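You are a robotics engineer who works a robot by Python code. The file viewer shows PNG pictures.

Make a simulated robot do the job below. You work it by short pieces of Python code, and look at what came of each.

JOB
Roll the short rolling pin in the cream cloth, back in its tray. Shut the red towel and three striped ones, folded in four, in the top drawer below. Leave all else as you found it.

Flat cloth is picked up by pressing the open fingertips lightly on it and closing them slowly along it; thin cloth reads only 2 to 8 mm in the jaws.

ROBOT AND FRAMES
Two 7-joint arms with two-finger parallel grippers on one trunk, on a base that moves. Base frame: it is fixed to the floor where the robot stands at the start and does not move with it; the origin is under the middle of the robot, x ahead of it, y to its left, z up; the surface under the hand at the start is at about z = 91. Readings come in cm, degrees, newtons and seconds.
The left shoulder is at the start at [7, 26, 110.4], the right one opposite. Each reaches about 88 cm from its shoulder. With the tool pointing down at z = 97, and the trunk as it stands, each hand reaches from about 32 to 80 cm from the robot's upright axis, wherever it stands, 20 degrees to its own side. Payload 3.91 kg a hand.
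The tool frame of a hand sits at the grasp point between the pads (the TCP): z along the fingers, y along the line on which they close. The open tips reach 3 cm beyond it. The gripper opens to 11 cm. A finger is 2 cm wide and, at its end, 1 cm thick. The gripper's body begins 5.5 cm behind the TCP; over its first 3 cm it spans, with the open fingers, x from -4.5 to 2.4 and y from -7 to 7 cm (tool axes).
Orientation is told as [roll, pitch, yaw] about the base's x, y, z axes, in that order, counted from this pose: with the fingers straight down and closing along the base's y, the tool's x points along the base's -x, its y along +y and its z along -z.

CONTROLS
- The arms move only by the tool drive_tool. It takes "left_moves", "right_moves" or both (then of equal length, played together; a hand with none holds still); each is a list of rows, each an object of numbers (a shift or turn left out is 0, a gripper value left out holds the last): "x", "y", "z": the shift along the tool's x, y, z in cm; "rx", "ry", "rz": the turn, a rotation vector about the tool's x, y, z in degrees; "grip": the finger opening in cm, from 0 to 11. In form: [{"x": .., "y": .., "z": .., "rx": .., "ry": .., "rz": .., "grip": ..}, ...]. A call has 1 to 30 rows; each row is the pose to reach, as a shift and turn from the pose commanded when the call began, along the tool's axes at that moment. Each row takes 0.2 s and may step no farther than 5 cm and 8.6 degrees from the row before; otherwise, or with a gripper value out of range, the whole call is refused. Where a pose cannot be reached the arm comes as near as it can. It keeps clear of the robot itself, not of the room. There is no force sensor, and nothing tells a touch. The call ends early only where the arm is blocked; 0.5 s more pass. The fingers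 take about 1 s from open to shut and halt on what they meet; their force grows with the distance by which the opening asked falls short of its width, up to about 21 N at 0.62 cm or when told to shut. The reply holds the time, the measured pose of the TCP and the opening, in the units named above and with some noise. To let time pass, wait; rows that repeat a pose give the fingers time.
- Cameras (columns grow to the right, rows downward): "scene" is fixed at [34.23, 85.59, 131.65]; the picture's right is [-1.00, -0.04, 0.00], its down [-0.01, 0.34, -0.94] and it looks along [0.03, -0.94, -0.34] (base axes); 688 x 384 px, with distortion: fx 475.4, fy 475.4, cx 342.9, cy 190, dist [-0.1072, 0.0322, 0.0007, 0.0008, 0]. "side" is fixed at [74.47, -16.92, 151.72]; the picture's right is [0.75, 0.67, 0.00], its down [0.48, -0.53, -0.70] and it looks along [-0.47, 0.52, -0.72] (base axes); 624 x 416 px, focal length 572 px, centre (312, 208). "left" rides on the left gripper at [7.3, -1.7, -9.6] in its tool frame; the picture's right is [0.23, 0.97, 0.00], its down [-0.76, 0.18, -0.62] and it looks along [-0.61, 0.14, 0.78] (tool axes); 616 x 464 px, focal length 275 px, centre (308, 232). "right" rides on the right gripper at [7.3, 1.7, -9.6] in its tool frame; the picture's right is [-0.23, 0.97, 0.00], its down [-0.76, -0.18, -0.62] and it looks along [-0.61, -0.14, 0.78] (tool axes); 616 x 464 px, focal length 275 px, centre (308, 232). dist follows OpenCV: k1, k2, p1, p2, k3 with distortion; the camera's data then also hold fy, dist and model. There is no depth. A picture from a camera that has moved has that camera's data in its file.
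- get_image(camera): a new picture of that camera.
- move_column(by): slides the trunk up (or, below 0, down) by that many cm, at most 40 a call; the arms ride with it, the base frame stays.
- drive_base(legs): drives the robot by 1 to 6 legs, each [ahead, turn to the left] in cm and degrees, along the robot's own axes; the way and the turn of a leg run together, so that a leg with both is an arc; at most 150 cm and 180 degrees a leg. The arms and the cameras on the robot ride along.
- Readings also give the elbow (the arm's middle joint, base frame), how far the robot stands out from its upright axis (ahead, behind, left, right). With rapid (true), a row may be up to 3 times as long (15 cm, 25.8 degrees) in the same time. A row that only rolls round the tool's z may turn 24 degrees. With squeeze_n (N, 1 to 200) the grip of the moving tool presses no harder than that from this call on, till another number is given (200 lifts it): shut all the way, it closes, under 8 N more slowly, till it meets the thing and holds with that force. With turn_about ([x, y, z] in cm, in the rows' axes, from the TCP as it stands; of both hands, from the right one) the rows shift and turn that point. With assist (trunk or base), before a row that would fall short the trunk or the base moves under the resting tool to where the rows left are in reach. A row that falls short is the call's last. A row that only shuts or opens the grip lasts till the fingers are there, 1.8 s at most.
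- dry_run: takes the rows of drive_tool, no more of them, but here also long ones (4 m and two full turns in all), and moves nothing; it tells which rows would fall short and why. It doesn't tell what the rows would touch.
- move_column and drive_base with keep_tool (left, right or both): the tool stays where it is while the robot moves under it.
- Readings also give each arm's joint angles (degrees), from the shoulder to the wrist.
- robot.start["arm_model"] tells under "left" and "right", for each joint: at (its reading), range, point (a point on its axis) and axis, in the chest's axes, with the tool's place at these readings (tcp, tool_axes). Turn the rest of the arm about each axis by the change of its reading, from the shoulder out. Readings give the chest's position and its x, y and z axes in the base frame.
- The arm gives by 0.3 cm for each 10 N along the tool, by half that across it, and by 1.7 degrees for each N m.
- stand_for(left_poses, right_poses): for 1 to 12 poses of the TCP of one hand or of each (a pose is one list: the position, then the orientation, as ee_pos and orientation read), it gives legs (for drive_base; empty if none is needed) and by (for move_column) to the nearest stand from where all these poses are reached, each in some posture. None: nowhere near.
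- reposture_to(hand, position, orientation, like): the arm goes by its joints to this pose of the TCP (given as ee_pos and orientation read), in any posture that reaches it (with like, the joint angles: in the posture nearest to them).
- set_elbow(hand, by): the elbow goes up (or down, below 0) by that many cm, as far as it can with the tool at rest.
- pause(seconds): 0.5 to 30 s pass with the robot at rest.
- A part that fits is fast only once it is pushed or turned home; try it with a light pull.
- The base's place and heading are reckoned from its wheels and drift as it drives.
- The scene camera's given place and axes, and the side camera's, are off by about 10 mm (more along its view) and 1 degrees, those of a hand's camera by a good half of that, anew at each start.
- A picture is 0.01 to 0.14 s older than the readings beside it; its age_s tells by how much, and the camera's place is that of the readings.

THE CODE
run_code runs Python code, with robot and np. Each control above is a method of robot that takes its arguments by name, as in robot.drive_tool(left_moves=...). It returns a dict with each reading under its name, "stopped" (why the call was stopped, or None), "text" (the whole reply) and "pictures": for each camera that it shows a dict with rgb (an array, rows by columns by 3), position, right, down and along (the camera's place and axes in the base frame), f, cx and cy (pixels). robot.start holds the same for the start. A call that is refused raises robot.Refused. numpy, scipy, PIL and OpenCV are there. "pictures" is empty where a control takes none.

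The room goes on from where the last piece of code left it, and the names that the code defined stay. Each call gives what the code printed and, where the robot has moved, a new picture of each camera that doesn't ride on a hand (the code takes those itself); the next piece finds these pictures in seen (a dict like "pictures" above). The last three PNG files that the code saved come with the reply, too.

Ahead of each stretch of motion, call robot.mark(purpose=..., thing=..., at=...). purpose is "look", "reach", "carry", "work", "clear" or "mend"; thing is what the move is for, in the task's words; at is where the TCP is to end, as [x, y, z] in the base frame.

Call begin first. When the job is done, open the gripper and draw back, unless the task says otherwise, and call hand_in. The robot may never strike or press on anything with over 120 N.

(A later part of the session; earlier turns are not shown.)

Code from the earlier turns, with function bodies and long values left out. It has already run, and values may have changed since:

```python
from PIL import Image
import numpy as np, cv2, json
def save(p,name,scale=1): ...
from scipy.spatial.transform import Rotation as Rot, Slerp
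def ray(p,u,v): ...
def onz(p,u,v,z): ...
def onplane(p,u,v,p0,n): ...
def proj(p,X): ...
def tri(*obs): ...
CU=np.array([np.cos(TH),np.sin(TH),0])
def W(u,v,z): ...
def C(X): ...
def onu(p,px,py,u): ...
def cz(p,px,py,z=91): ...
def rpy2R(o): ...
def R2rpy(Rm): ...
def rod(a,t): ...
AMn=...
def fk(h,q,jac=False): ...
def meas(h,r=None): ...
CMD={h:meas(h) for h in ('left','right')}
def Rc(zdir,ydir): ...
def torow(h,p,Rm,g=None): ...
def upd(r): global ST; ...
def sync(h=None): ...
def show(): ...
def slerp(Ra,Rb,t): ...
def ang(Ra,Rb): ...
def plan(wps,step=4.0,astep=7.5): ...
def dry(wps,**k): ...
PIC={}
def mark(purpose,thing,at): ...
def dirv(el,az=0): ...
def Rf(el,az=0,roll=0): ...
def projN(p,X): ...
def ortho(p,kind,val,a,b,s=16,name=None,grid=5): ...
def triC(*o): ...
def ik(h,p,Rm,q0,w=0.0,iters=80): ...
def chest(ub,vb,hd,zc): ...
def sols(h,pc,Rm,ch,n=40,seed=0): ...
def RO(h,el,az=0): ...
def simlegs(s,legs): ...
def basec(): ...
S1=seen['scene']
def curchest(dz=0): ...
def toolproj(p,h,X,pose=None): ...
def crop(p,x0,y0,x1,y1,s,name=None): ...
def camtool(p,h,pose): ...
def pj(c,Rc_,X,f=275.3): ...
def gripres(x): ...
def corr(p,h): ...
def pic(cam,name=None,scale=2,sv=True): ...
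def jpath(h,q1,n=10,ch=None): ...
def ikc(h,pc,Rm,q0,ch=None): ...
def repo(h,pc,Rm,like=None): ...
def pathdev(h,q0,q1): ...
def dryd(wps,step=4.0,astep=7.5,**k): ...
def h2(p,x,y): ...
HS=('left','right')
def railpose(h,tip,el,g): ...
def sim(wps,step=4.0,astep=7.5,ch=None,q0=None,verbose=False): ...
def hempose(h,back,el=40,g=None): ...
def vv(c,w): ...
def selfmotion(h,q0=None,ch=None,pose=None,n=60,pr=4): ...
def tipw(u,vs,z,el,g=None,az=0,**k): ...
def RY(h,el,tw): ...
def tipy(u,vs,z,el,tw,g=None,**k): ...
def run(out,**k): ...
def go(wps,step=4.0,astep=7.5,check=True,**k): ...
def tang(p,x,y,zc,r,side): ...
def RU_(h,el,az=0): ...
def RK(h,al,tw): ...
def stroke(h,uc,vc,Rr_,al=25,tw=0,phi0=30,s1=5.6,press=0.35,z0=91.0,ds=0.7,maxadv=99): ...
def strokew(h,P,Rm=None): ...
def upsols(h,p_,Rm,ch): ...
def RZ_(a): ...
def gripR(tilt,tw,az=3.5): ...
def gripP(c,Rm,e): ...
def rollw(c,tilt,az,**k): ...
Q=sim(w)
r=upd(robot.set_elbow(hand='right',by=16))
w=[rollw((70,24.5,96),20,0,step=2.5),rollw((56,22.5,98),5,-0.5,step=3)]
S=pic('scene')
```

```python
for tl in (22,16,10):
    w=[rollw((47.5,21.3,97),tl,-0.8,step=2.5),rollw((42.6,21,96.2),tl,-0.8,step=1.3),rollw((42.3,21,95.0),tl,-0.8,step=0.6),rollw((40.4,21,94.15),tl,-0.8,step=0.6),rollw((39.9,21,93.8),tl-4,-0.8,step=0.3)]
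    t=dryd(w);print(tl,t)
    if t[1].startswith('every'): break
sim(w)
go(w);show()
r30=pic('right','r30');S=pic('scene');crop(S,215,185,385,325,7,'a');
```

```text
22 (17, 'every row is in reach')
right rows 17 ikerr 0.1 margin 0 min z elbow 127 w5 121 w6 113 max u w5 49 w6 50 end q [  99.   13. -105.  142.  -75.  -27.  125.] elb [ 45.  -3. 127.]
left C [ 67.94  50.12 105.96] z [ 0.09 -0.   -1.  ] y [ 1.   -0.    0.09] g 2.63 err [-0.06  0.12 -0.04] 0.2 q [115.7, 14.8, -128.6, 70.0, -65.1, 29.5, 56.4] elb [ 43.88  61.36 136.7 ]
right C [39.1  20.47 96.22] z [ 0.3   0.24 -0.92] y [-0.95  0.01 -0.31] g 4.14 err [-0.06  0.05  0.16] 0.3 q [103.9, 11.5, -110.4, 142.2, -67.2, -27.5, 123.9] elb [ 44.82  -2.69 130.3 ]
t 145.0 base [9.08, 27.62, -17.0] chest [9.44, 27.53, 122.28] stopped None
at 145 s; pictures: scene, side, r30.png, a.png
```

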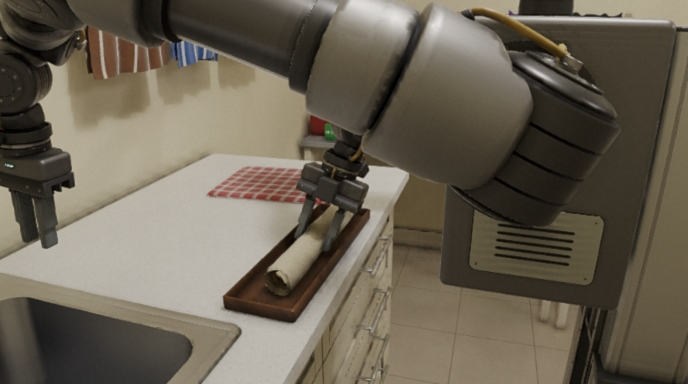

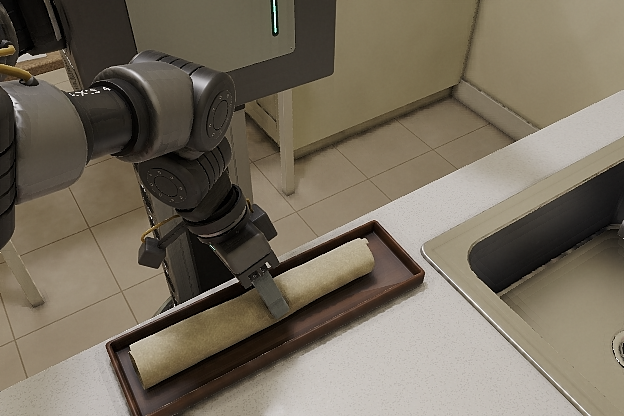

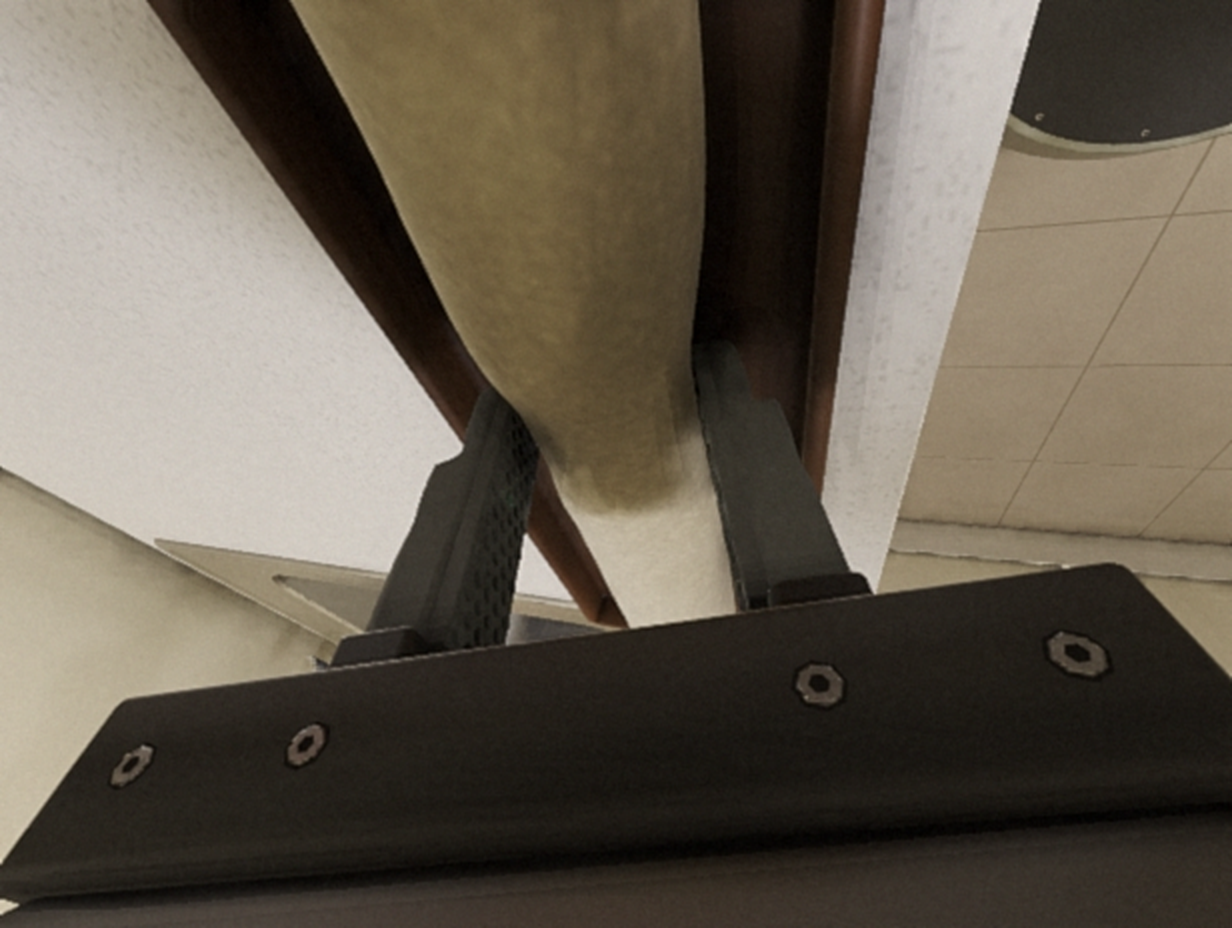

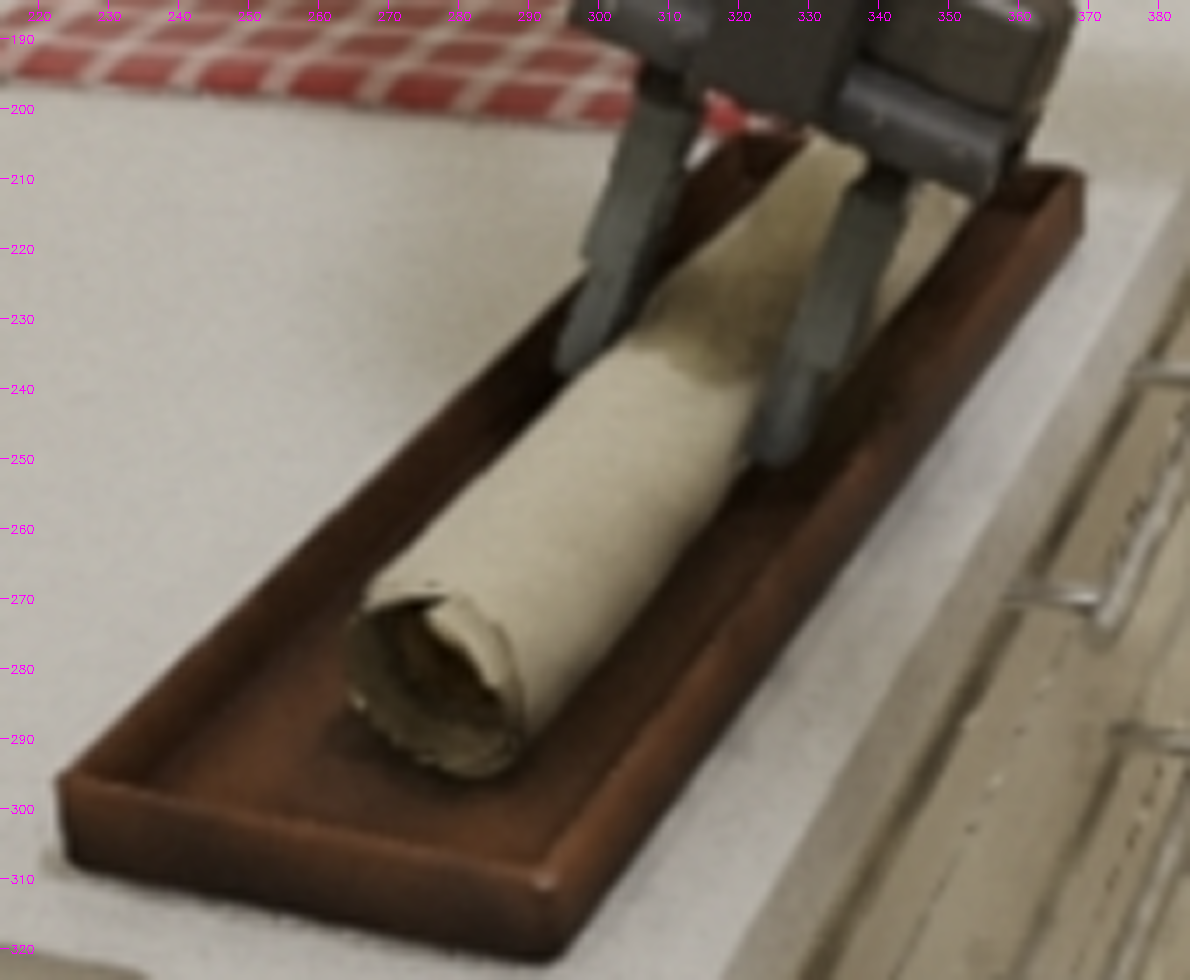

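```python
p_,Rm_=CMD['right'];c0=C(p_);zt=C(Rm_[:,2])
w=[dict(right=(None,None,5.8)),dict(right=(c0-zt*4.5,None,None),step=1.6)]
mark('clear','short rolling pin',c0-zt*4.5)
go(w);show()
S=pic('scene');crop(S,215,185,385,325,7,'a');D=pic('side');crop(D,90,205,440,416,4,'b')
print('right wall foot',cz(S1,430,249,0),cz(S1,540,262,0),'white legs',cz(S1,545,320,0),cz(S1,562,330,0))
print('side table edge',[cz(S1,*a,z) for z in(70,80) for a in((303,143),(447,152))])
print('legs seen by r2',cz(*h2(PIC['r2'],160,465),0))
```

```text
Traceback (most recent call last):
  File "code71", line 5, in <module>
    go(w);show()
    ~~^^^
  File "code48", line 7, in go
    if not t.startswith('every'): raise RuntimeError('not run: '+t)
                                  ^^^^^^^^^^^^^^^^^^^^^^^^^^^^^^^^^
RuntimeError: not run: right hand would fall short: row 4 (row 4: joint 3, 4 at its end (1 is at the shoulder); short by 1.6 cm and 0.0 degrees; the last pose is in reach with the trunk moved by 5.0 cm; with assist the robot looks for a place from which the rows are in reach)
at 145 s; pictures: scene, side
```

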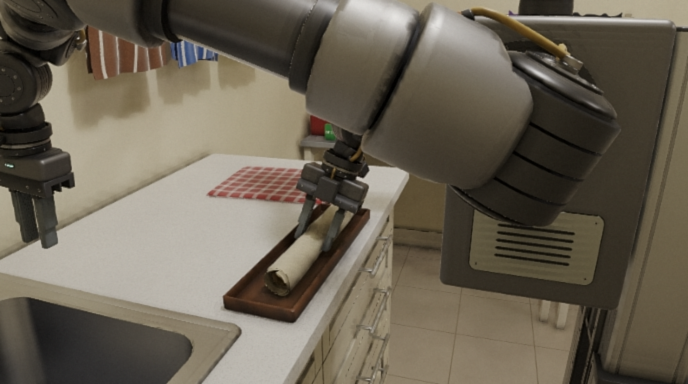

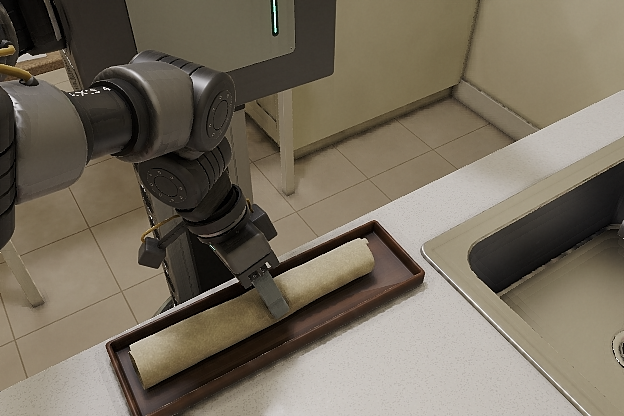

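```python
w=[dict(right=(None,None,6.0)),dict(right=((39.7,20.3,98.2),gripR(8,12,-0.8),None),step=1.0),dict(right=((40.2,20,102),gripR(0,8,-0.8),None),step=2)]
mark('clear','short rolling pin',(40.2,20,102))
go(w);show()
S=pic('scene');crop(S,215,185,385,325,7,'a');D=pic('side');crop(D,90,205,440,416,4,'b')
print('right wall foot',cz(S1,430,249,0),cz(S1,540,262,0),'white legs',cz(S1,545,320,0),cz(S1,562,330,0))
print('side table edge',[cz(S1,*a,z) for z in(70,80) for a in((303,143),(447,152))])
print('legs seen by r2',cz(*h2(PIC['r2'],160,465),0))
```

```text
left C [ 67.95  50.09 105.95] z [ 0.09  0.   -1.  ] y [ 1.   -0.    0.09] g 2.63 err [-0.05  0.09 -0.05] 0.2 q [115.6, 14.8, -128.6, 70.0, -65.1, 29.4, 56.4] elb [ 43.88  61.36 136.7 ]
right C [ 40.18  19.99 102.11] z [-0.01  0.14 -0.99] y [-1.    0.01  0.01] g 6.03 err [-0.02 -0.01  0.11] 0.5 q [111.4, 17.1, -103.9, 129.6, -63.7, 8.6, 112.5] elb [ 42.68  -6.19 135.2 ]
t 147.3 base [9.08, 27.62, -17.0] chest [9.45, 27.5, 122.35] stopped None
right wall foot [  37.72 -172.14    0.  ] [ -26.66 -173.86    0.  ] white legs [ -24.96 -113.53    0.  ] [ -32.03 -107.36    0.  ]
side table edge [array([ 104.27, -135.93,   70.  ]), array([  29.39, -140.79,   70.  ]), array([ 89.02, -99.02,  80.  ]), array([  26.29, -103.09,   80.  ])]
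legs seen by r2 [ 113.24 -147.82    0.  ]
at 147 s; pictures: scene, side, a.png, b.png
```

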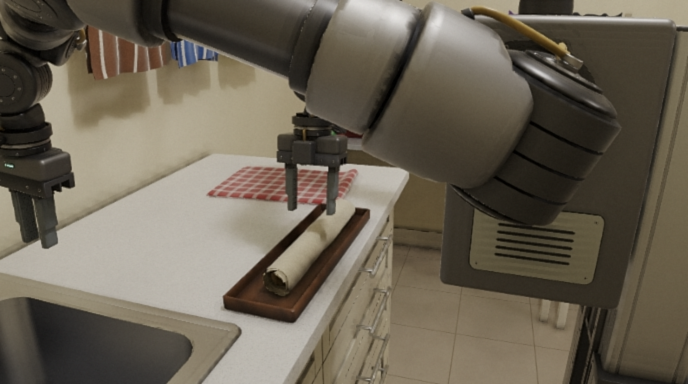

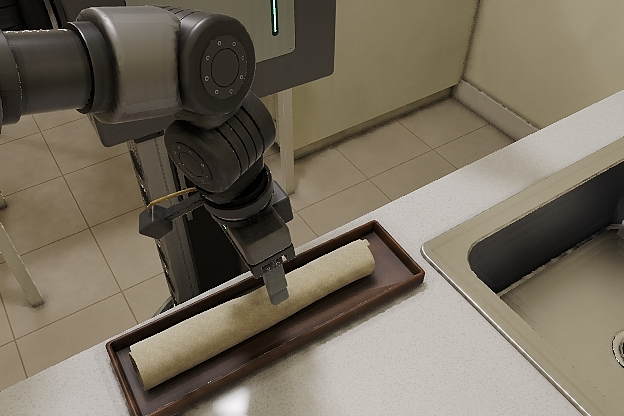

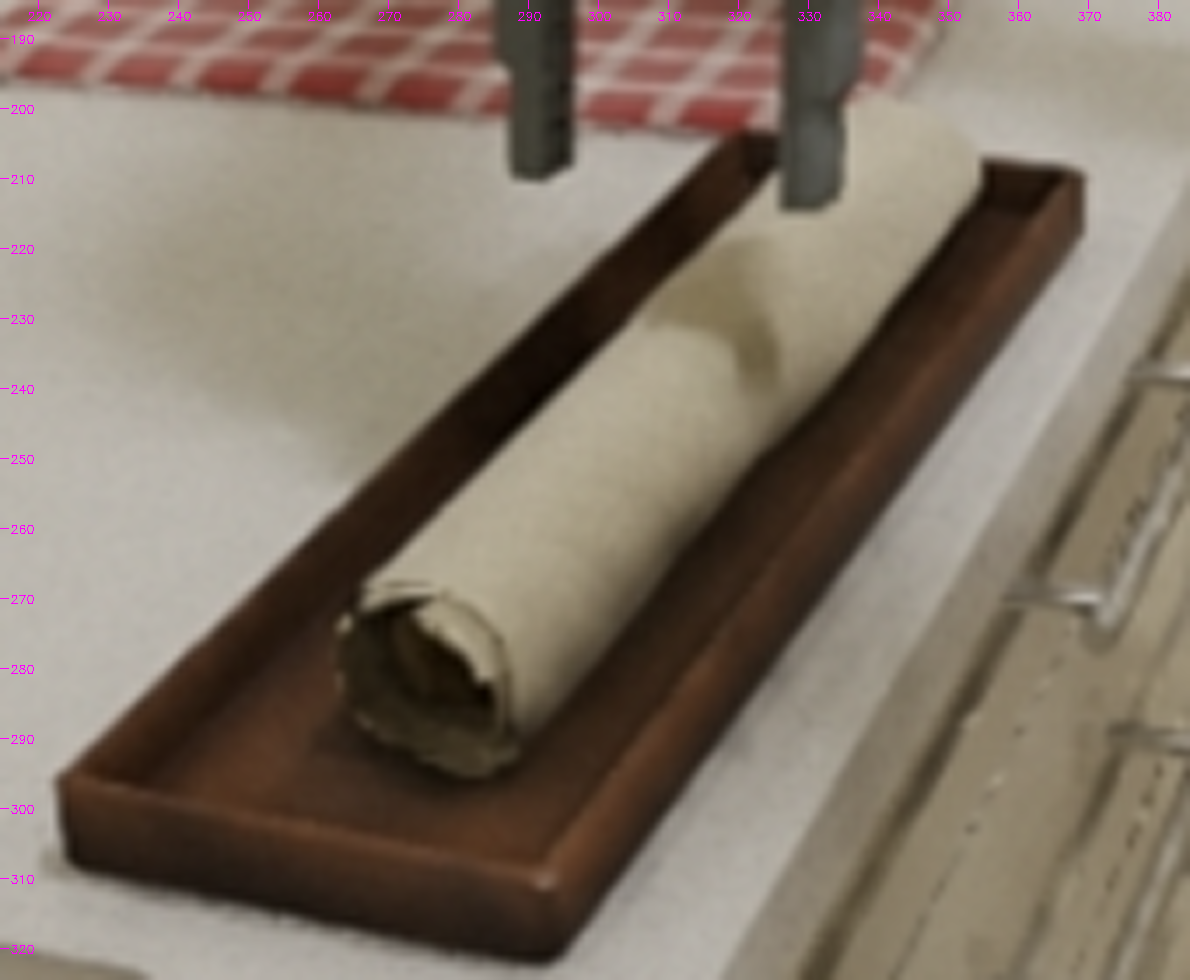

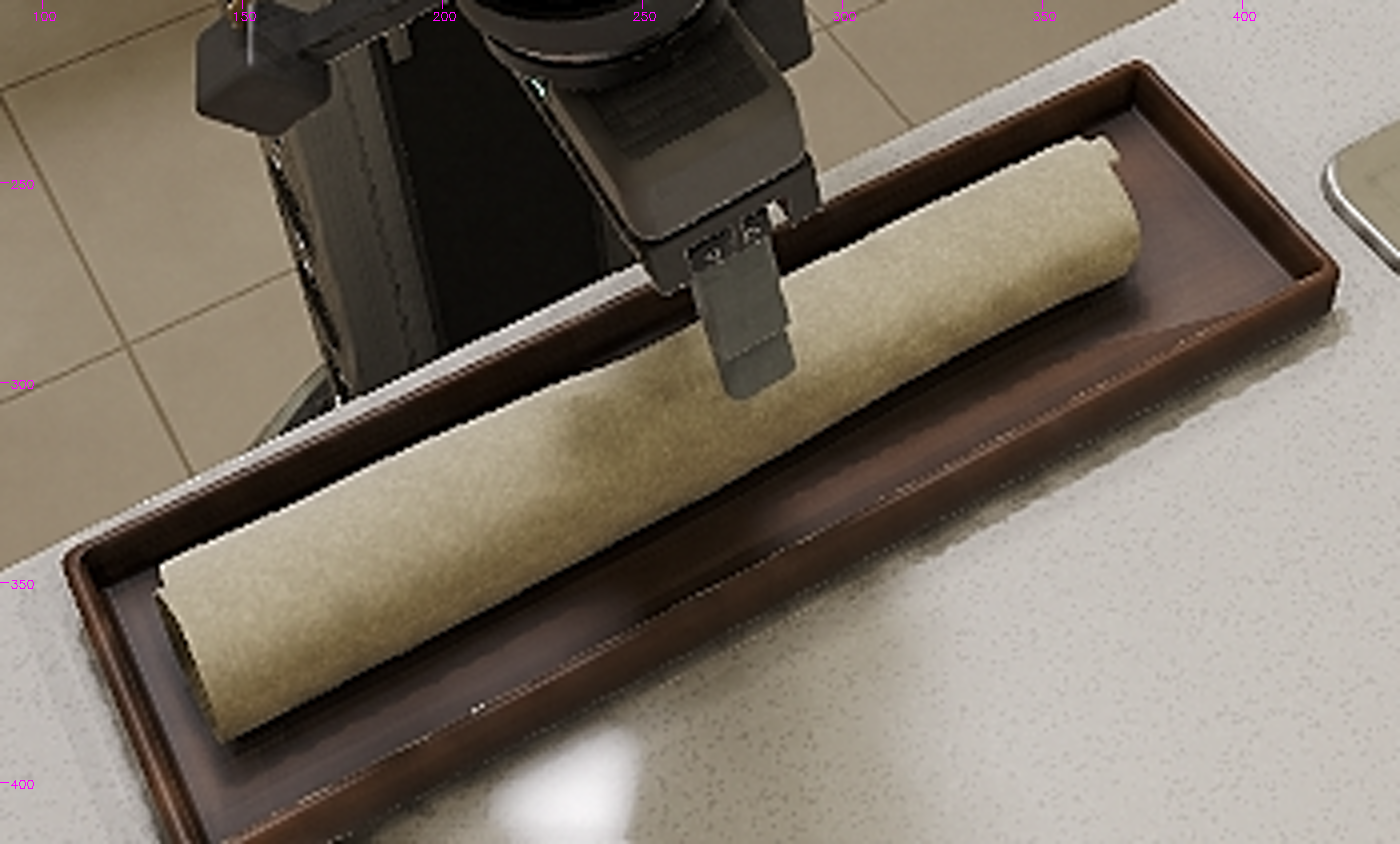

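```python
def RA(tilt,az=0,lean=0):
    "fingers down, tilted toward the robot by tilt, closing along the counter, camera on the far side; lean tips the fingers to the left"
    return RZ_(az)@Rot.from_rotvec(CU*np.radians(lean)).as_matrix()@Rf(-90+tilt,0,180)
print(C(RA(0,0,20)[:,2]))
w=[dict(left=((69,31,108),RA(25),3.5),right=((46,22,107),RA(5),3.5))]
sim(w)
mark('reach','red towel',(69,-20,108))
go(w,astep=8.4);show()
b=basec();legs=[[0,-90-b[2]],[50.3,0],[0,90]];print(b,simlegs(b,legs))
r=upd(robot.drive_base(legs=[[float(x) for x in l] for l in legs]));sync();print(r['stopped']);show();print(basec())
l31=pic('left','l31');r31=pic('right','r31')
```

```text
[ 0.    0.34 -0.94]
left rows 13 ikerr 0.0 margin 9 min z elbow 137 w5 131 w6 125 max u w5 62 w6 66 end q [ 123.   -8. -138.   76.  -44.   18.   -1.] elb [ 42.  47. 141.]
right rows 13 ikerr 0.0 margin 16 min z elbow 136 w5 129 w6 121 max u w5 41 w6 44 end q [ 121.    8. -108.  116.  -66.   17.   16.] elb [ 41.  -1. 141.]
left C [ 68.98  31.1  108.03] z [ 0.42 -0.   -0.91] y [ 0. -1.  0.] g 3.51 err [-0.02  0.1   0.03] 0.3 q [118.7, -4.2, -127.2, 73.4, -55.1, 13.7, -8.0] elb [ 43.09  48.79 138.7 ]
right C [ 45.97  21.97 107.09] z [ 0.08  0.   -1.  ] y [ 0.01 -1.   -0.  ] g 3.55 err [-0.03 -0.03  0.09] 0.7 q [121.3, 8.8, -107.9, 115.8, -66.0, 17.9, 14.9] elb [ 40.87  -0.77 141.1 ]
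t 150.3 base [9.08, 27.62, -17.0] chest [9.42, 27.52, 122.3] stopped None
[ 1.42 29.04 -1.6 ] [  1.42 -21.26   0.  ]
None
left C [ 71.56 -16.14 107.99] z [ 0.42  0.02 -0.91] y [ 0.05 -1.    0.  ] g 3.51 err [0. 0. 0.] 0.0 q [118.6, -3.9, -126.9, 73.8, -55.1, 13.1, -7.7] elb [ 44.94   0.66 138.7 ]
right C [ 49.02 -26.31 107.09] z [ 0.08  0.01 -1.  ] y [ 0.05 -1.   -0.01] g 3.55 err [0. 0. 0.] 0.0 q [121.2, 8.9, -107.8, 115.9, -66.1, 17.8, 14.9] elb [ 44.99 -49.22 141.11]
t 161.0 base [-1.13, -21.84, -14.1] chest [-1.23, -21.66, 122.3] stopped None
[  4.71 -21.36   1.3 ]
at 161 s; pictures: scene, side, l31.png, r31.png
```

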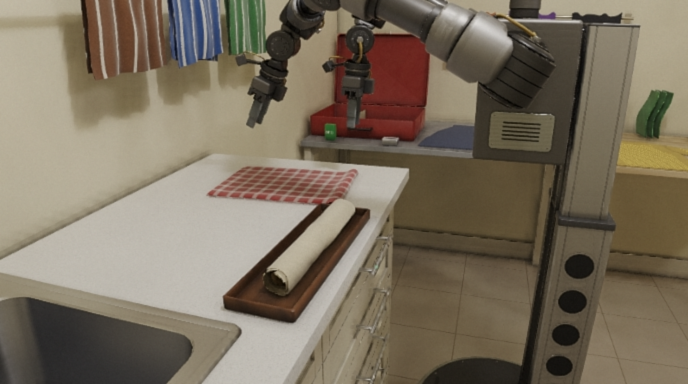

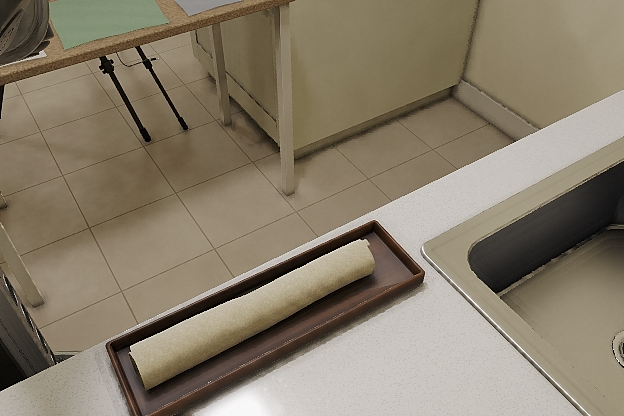

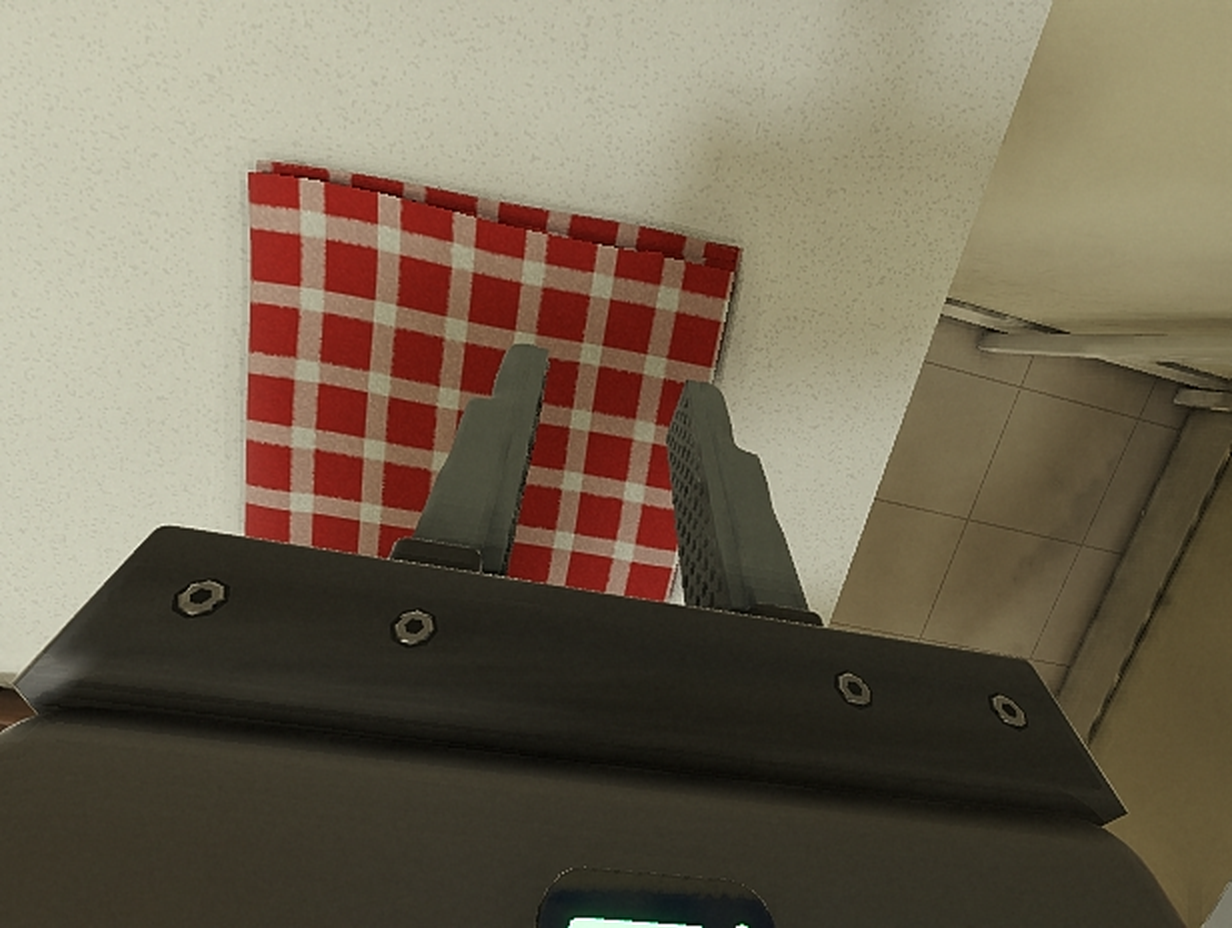

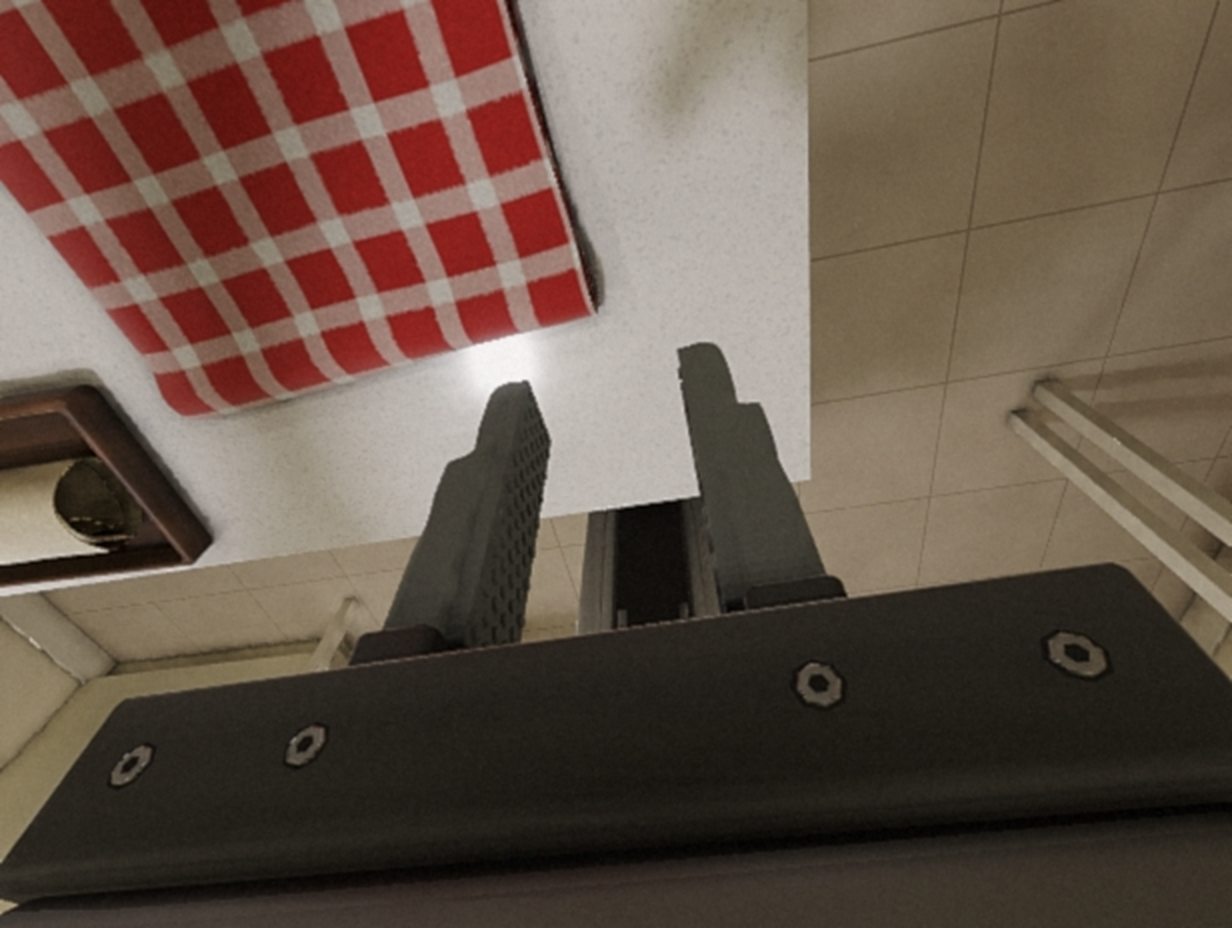

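```python
print('front edge',[cz(*h2(r31,*a),91) for a in((0,597),(200,562),(410,537),(690,497),(810,478))])
print('right edge',[cz(*h2(r31,*a),91) for a in((807,2),(809,250))],[cz(*h2(l31,*a),91) for a in((1050,2),(832,620))])
print('tray',cz(*h2(r31,212,540),93.1),cz(*h2(r31,92,388),93.1))
print('red far',[cz(*h2(l31,*a),91.4) for a in((249,173),(258,161),(733,268),(741,247))])
print('red near',[cz(*h2(r31,*a),92) for a in((183,414),(597,313))])
a=ortho(l31,'top',91.4,(-36,6),(34,84),17);b=ortho(r31,'top',91.4,(-36,6),(34,84),17)
Image.fromarray(np.hstack([a,b])).save('a.png')
Image.fromarray(np.hstack([crop(r31,245,0,325,170,5),crop(r31,0,130,120,300,5)])).save('b.png')
crop(l31,110,65,385,150,5,'c');
```

```text
front edge [array([33.97, 20.17, 91.  ]), array([34.89,  3.99, 91.  ]), array([ 34.83, -10.57,  91.  ]), array([ 35.25, -28.03,  91.  ]), array([ 35.54, -34.81,  91.  ])]
right edge [array([ 56.62, -34.3 ,  91.  ]), array([ 48.07, -34.53,  91.  ])] [array([ 95.  , -33.25,  91.  ]), array([ 61.56, -34.33,  91.  ])]
tray [38.08 -0.41 93.1 ] [47.98 -0.36 93.1 ]
red far [array([77.02,  0.75, 91.4 ]), array([77.62,  0.44, 91.4 ]), array([ 79.19, -21.88,  91.4 ]), array([ 80.24, -21.97,  91.4 ])]
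red near [array([45.52, -2.76, 92.  ]), array([ 47.18, -24.92,  92.  ])]
at 161 s; pictures: a.png, b.png, c.png
```

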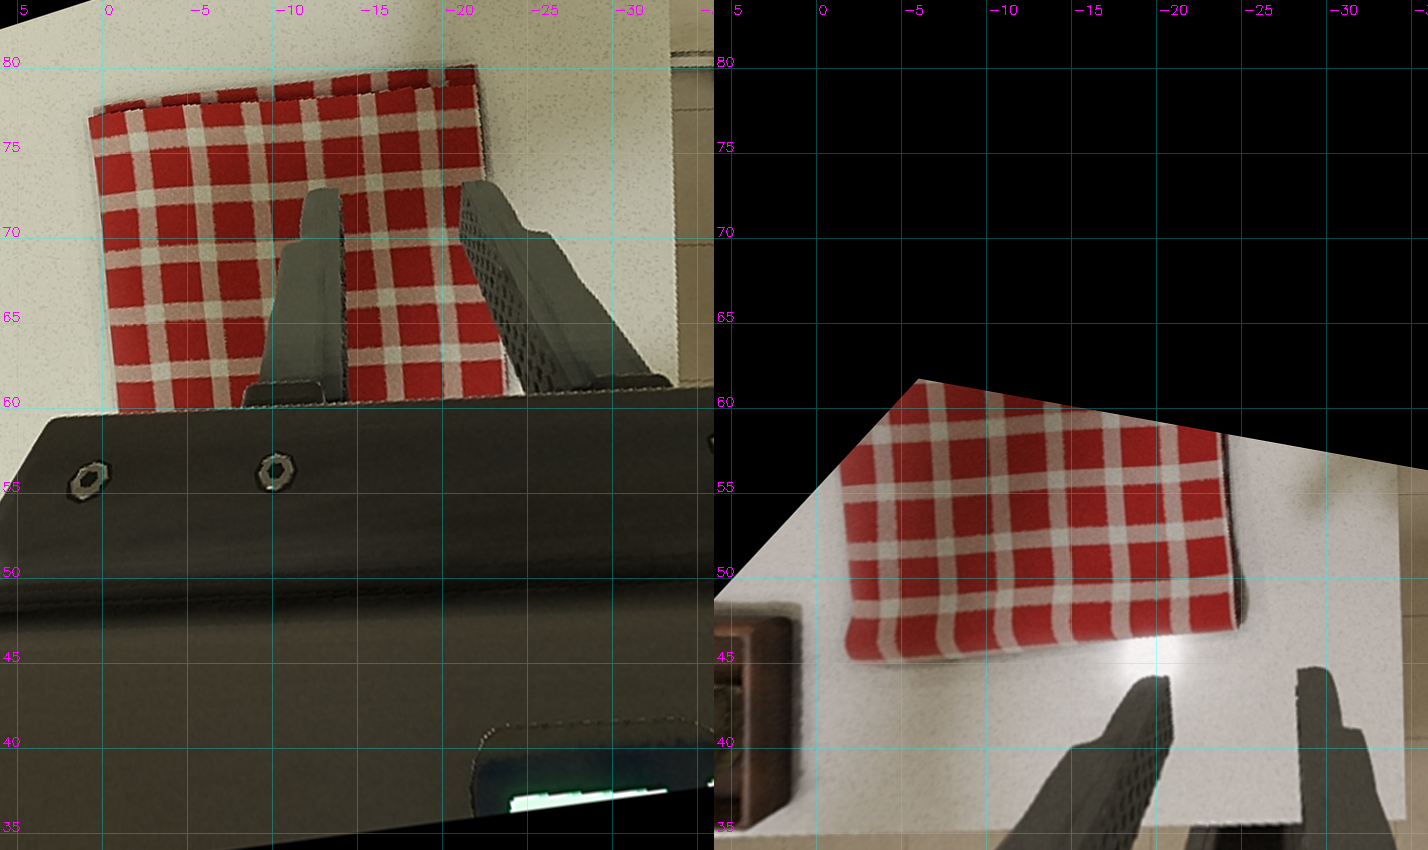

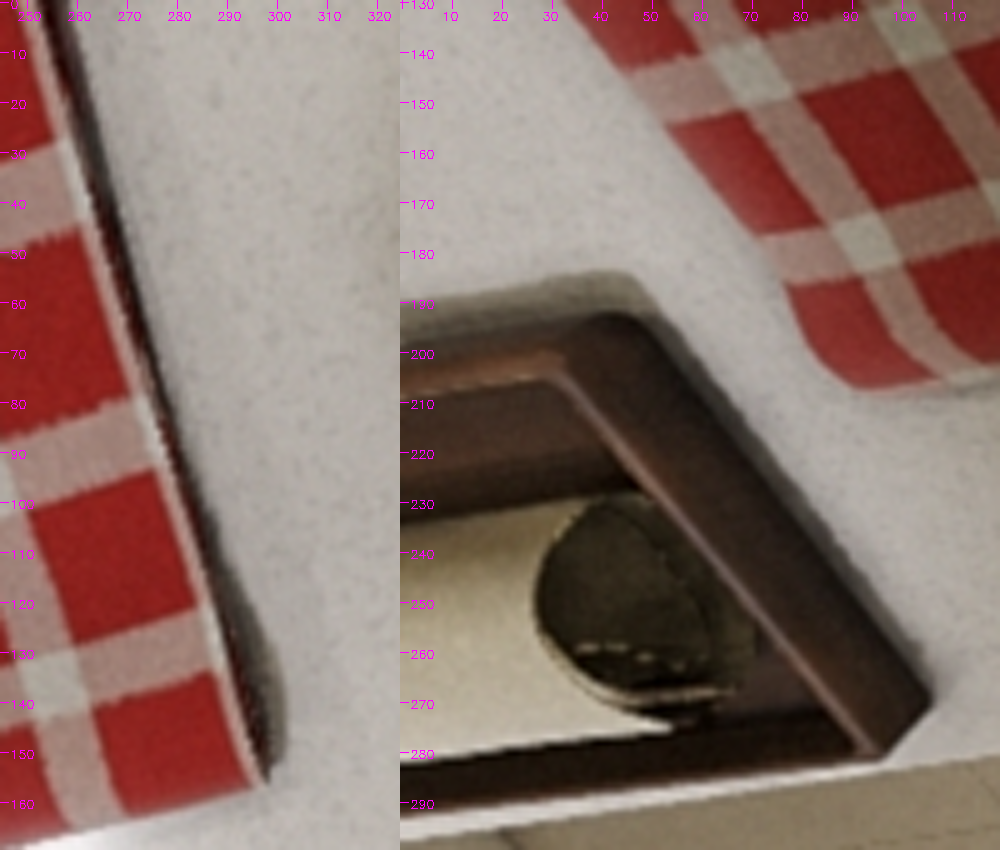

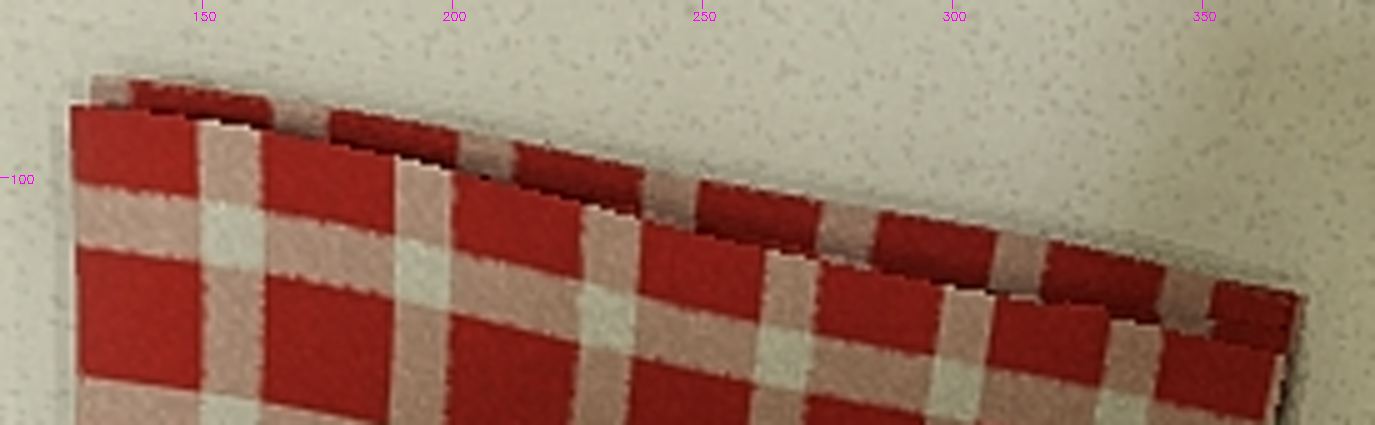

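```python
def RL(az,lean,tilt=0,cam=180):
    "fingers down; closing across a line at azimuth az; lean>0 tips the fingers to the left; tilt>0 tips them away from the robot"
    return RZ_(az)@Rot.from_rotvec(CU*np.radians(lean)).as_matrix()@Rf(-90+tilt,0,cam)
def tp(tip,Rm,g=None): return (np.array(tip,float)-3*C(Rm[:,2]),Rm,g)
AZ=5.6;mm=np.array([-np.sin(np.radians(AZ)),np.cos(np.radians(AZ)),0]);aa=np.array([np.cos(np.radians(AZ)),np.sin(np.radians(AZ)),0]);ZZ=np.array([0,0,1.])
E={'left':np.array([72,0.26,91]),'right':np.array([51.5,-1.75,91])}
w=[{h:tp(E[h]-1.05*mm+4*ZZ,RL(AZ,-7),3.1) for h in HS}]
sim(w)
mark('reach','red towel',E['left']+[0,-1,3.3])
go(w);show()
l32=pic('left','l32');r32=pic('right','r32')
a=ortho(l32,'top',91.35,(-10,8),(60,84),32,grid=2);b=ortho(r32,'top',91.35,(-10,8),(40,64),32,grid=2)
Image.fromarray(np.hstack([a,b])).save('a.png')
```

```text
left rows 7 ikerr 0.0 margin 10 min z elbow 131 w5 123 w6 117 max u w5 68 w6 72 end q [ 107.    9. -137.   58.  -51.   40.  -28.] elb [ 48.   9. 131.]
right rows 7 ikerr 13.1 margin 0 min z elbow 129 w5 126 w6 119 max u w5 56 w6 60 end q [ 103.  -23. -113.   49.  -81.   27.  -11.] elb [ 45. -29. 129.]
Traceback (most recent call last):
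  File "code75", line 11, in <module>
    go(w);show()
    ~~^^^
  File "code48", line 7, in go
    if not t.startswith('every'): raise RuntimeError('not run: '+t)
                                  ^^^^^^^^^^^^^^^^^^^^^^^^^^^^^^^^^
RuntimeError: not run: right hand would fall short: row 6, 7 (row 6: joint 2, 5 at its end (1 is at the shoulder); short by 2.3 cm and 1.0 degrees; no clear posture reaches the last pose from here; it does with the tool turned by [15.0, -3.0, 0.0] degrees about the base axes; with assist the robot looks for a place from which the rows are in reach)
at 161 s; pictures: scene, side
```

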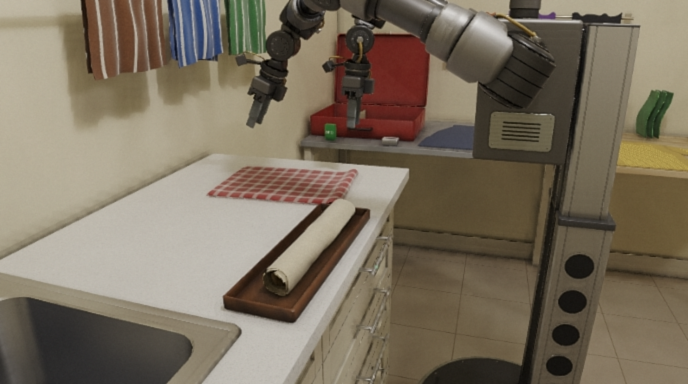

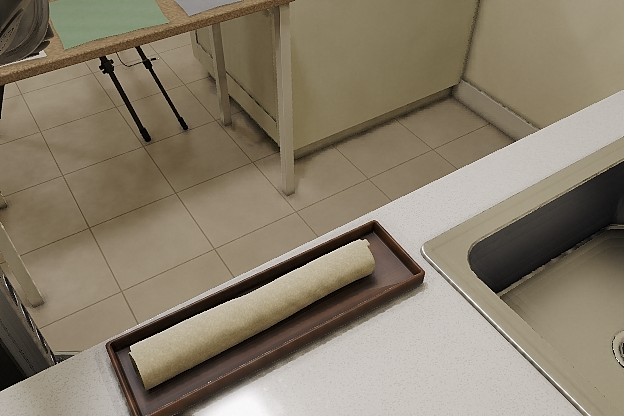

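```python
def segdist(a0,a1,b0,b1):
    t=np.linspace(0,1,12);A=a0+np.outer(t,a1-a0);B=b0+np.outer(t,b1-b0);return np.linalg.norm(A[:,None]-B[None],axis=2).min()
def bestq(h,pc,Rm,ch):
    best=None;m=AMn[h]
    for j1,j3 in((110,-135),(105,-115),(100,-95),(90,-75)):
        q,e=ikc(h,pc,Rm,[j1,0,j3,80,-60,20,0],ch,)
        if e<0.1:
            mg=np.minimum(q-m['rg'][:,0],m['rg'][:,1]-q).min();pts=np.array([C(ch[0]+ch[1]@x) for x in fk(h,q)[2]])
            if pts[3,2]>108 and (best is None or mg>best[0]): best=(mg,q,pts)
    return best
def pairfeas(pl,pr,ch):
    a=bestq('left',pl[0],pl[1],ch);b=bestq('right',pr[0],pr[1],ch)
    if a is None or b is None: return (None if a is None else round(a[0]),None if b is None else round(b[0]),None)
    A=list(a[2][3:])+[pl[0]];B=list(b[2][3:])+[pr[0]]
    d=min(segdist(A[i],A[i+1],B[j],B[j+1]) for i in range(4) for j in range(4))
    return round(a[0]),round(b[0]),round(d)
b=basec()
for hd in(5,8,11,14):
    ch=chest(b[0],b[1],hd,122.3)
    s=pairfeas(tp(E['left']-1.05*mm+.3*ZZ,RL(AZ,-7)),tp(E['right']-1.05*mm+.3*ZZ,RL(AZ,-7)),ch)
    print(hd,'start',s,'end',[(le,ti,pairfeas(tp(E['left']-21*mm+1.3*ZZ,RL(AZ,le,ti)),tp(E['right']-21*mm+1.3*ZZ,RL(AZ,le,15)),ch)) for le,ti in((0,25),(12,30),(20,38))])
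```

```text
5 start (19, None, None) end [(0, 25, (6, 22, 12)), (12, 30, (None, 26, None)), (20, 38, (None, 24, None))]
8 start (13, None, None) end [(0, 25, (0, 22, 10)), (12, 30, (None, 23, None)), (20, 38, (None, 21, None))]
11 start (0, 0, 2) end [(0, 25, (None, 21, None)), (12, 30, (None, 20, None)), (20, 38, (None, 18, None))]
14 start (None, 4, None) end [(0, 25, (None, 20, None)), (12, 30, (None, 17, None)), (20, 38, (None, 15, None))]
at 161 s; pictures: none, as the robot has not moved
```

```python
ER={'right':np.array([73.5,-22.45,91]),'left':np.array([53,-24.35,91])}
for hd in(0,1.3,4,7,10,14,18):
    ch=chest(b[0],b[1],hd,122.3)
    s=pairfeas(tp(ER['left']+1.05*mm+.3*ZZ,RL(AZ,7)),tp(ER['right']+1.05*mm+.3*ZZ,RL(AZ,7)),ch)
    mid=pairfeas(tp(ER['left']+8*mm+6*ZZ,RL(AZ,5,10)),tp(ER['right']+8*mm+6*ZZ,RL(AZ,10,20)),ch)
    print(hd,'start',s,'mid',mid,'end',[(le,ti,pairfeas(tp(ER['left']+20.3*mm+1.3*ZZ,RL(AZ,-20,15)),tp(ER['right']+20.3*mm+1.3*ZZ,RL(AZ,le,ti)),ch)) for le,ti in((15,25),(0,30),(-15,35))])
```

```text
0 start (12, None, None) mid (21, 14, 13) end [(15, 25, (13, None, None)), (0, 30, (13, None, None)), (-15, 35, (13, None, None))]
1.3 start (10, None, None) mid (20, 16, 14) end [(15, 25, (14, None, None)), (0, 30, (14, None, None)), (-15, 35, (14, None, None))]
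4 start (7, 10, 5) mid (17, 21, 14) end [(15, 25, (17, 5, 18)), (0, 30, (17, None, None)), (-15, 35, (17, None, None))]
7 start (3, 18, 8) mid (15, 25, 14) end [(15, 25, (20, 11, 18)), (0, 30, (20, None, None)), (-15, 35, (20, None, None))]
10 start (0, 21, 10) mid (12, 27, 15) end [(15, 25, (23, 16, 18)), (0, 30, (23, 3, 15)), (-15, 35, (23, None, None))]
14 start (None, 20, None) mid (9, 27, 15) end [(15, 25, (27, 23, 18)), (0, 30, (27, 10, 15)), (-15, 35, (27, None, None))]
18 start (None, 20, None) mid (5, 27, 16) end [(15, 25, (30, 27, 18)), (0, 30, (30, 15, 15)), (-15, 35, (30, 3, 11))]
at 161 s; pictures: none, as the robot has not moved
```

```python
def bestq(h,pc,Rm,ch,seeds=((110,-135,-60,20),(105,-115,-60,0),(100,-95,-50,-40),(95,-70,-40,-40))):
    best=None;m=AMn[h]
    for j1,j3,j5,j6 in seeds:
        q,e=ikc(h,pc,Rm,[j1,0,j3,70,j5,j6,20],ch,)
        if e<0.1:
            mg=np.minimum(q-m['rg'][:,0],m['rg'][:,1]-q).min();pts=np.array([C(ch[0]+ch[1]@x) for x in fk(h,q)[2]])
            if pts[3,2]>108 and (best is None or mg>best[0]): best=(mg,q,pts)
    return best
for vb,hds in((-30,(14,18)),(-36,(19,23)),(-42,(24,28))):
  for hd in hds:
    ch=chest(4.7,vb,hd,120)
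    s=pairfeas(tp(ER['left']+1.05*mm+.3*ZZ,RL(AZ,7,10)),tp(ER['right']+1.05*mm+.3*ZZ,RL(AZ,7,0)),ch)
    print(vb,hd,'start',s,'end',[(le,ti,pairfeas(tp(ER['left']+20.3*mm+1.3*ZZ,RL(AZ,-20,15)),tp(ER['right']+20.3*mm+1.3*ZZ,RL(AZ,le,ti)),ch)) for le,ti in((10,25),(0,32),(-10,38))])
def railp(h,v,tw,el=-10):
    Rm=RO(h,el)@Rot.from_euler('y',-tw if h=='right' else tw,degrees=True).as_matrix();return tp(np.array([90.3,v,140])+1.8*dirv(el),Rm)
print(C(railp('left',0,20)[1][:,2]),C(railp('right',0,20)[1][:,2]))
for vb in(-21.4,-27,-31,-36):
    for nm,vc,hds in(('brown',6,(14,18)),('green',-47,(-14,-8,0))):
        print(vb,nm,[(hd,pairfeas(railp('left',vc+9,10 if vc>0 else -25),railp('right',vc-9,28 if vc>0 else -5),chest(4.7,vb,hd,138))[:2]) for hd in hds])
```

```text
-30 14 start (8, 14, 13) end [(10, 25, (26, None, None)), (0, 32, (26, None, None)), (-10, 38, (26, None, None))]
-30 18 start (3, 19, 16) end [(10, 25, (30, 7, 18)), (0, 32, (30, None, None)), (-10, 38, (30, None, None))]
-36 19 start (11, 13, 13) end [(10, 25, (31, None, None)), (0, 32, (31, None, None)), (-10, 38, (31, None, None))]
-36 23 start (6, 18, 16) end [(10, 25, (33, None, None)), (0, 32, (33, None, None)), (-10, 38, (33, None, None))]
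-42 24 start (13, 6, 12) end [(10, 25, (34, None, None)), (0, 32, (34, None, None)), (-10, 38, (34, None, None))]
-42 28 start (8, 16, 16) end [(10, 25, (36, None, None)), (0, 32, (36, None, None)), (-10, 38, (36, None, None))]
[ 0.93  0.34 -0.16] [ 0.93  0.34 -0.16]
-21.4 brown [(14, (33, 31)), (18, (23, 39))]
-21.4 green [(-14, (33, 34)), (-8, (22, 46)), (0, (None, 60))]
-27 brown [(14, (36, 20)), (18, (19, 29))]
-27 green [(-14, (42, 30)), (-8, (31, 41)), (0, (15, 56))]
-31 brown [(14, (31, 4)), (18, (None, 20))]
-31 green [(-14, (48, 26)), (-8, (38, 38)), (0, (23, 52))]
-36 brown [(14, (16, None)), (18, (None, None))]
-36 green [(-14, (55, 20)), (-8, (45, 32)), (0, (30, 46))]
at 161 s; pictures: none, as the robot has not moved
```

```python
import inspect
show()
ps=pic('scene','a_scene.png'); pd=pic('side','a_side.png')
```

```text
left C [ 71.56 -16.14 107.99] z [ 0.42  0.02 -0.91] y [ 0.05 -1.    0.  ] g 3.51 err [0. 0. 0.] 0.0 q [118.6, -3.9, -126.9, 73.8, -55.1, 13.1, -7.7] elb [ 44.94   0.66 138.7 ]
right C [ 49.02 -26.31 107.09] z [ 0.08  0.01 -1.  ] y [ 0.05 -1.   -0.01] g 3.55 err [0. 0. 0.] 0.0 q [121.2, 8.9, -107.8, 115.9, -66.1, 17.8, 14.9] elb [ 44.99 -49.22 141.11]
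t 161.0 base [-1.13, -21.84, -14.1] chest [-1.23, -21.66, 122.3] stopped None
at 161 s; pictures: a_scene.png.png, a_side.png.png
```

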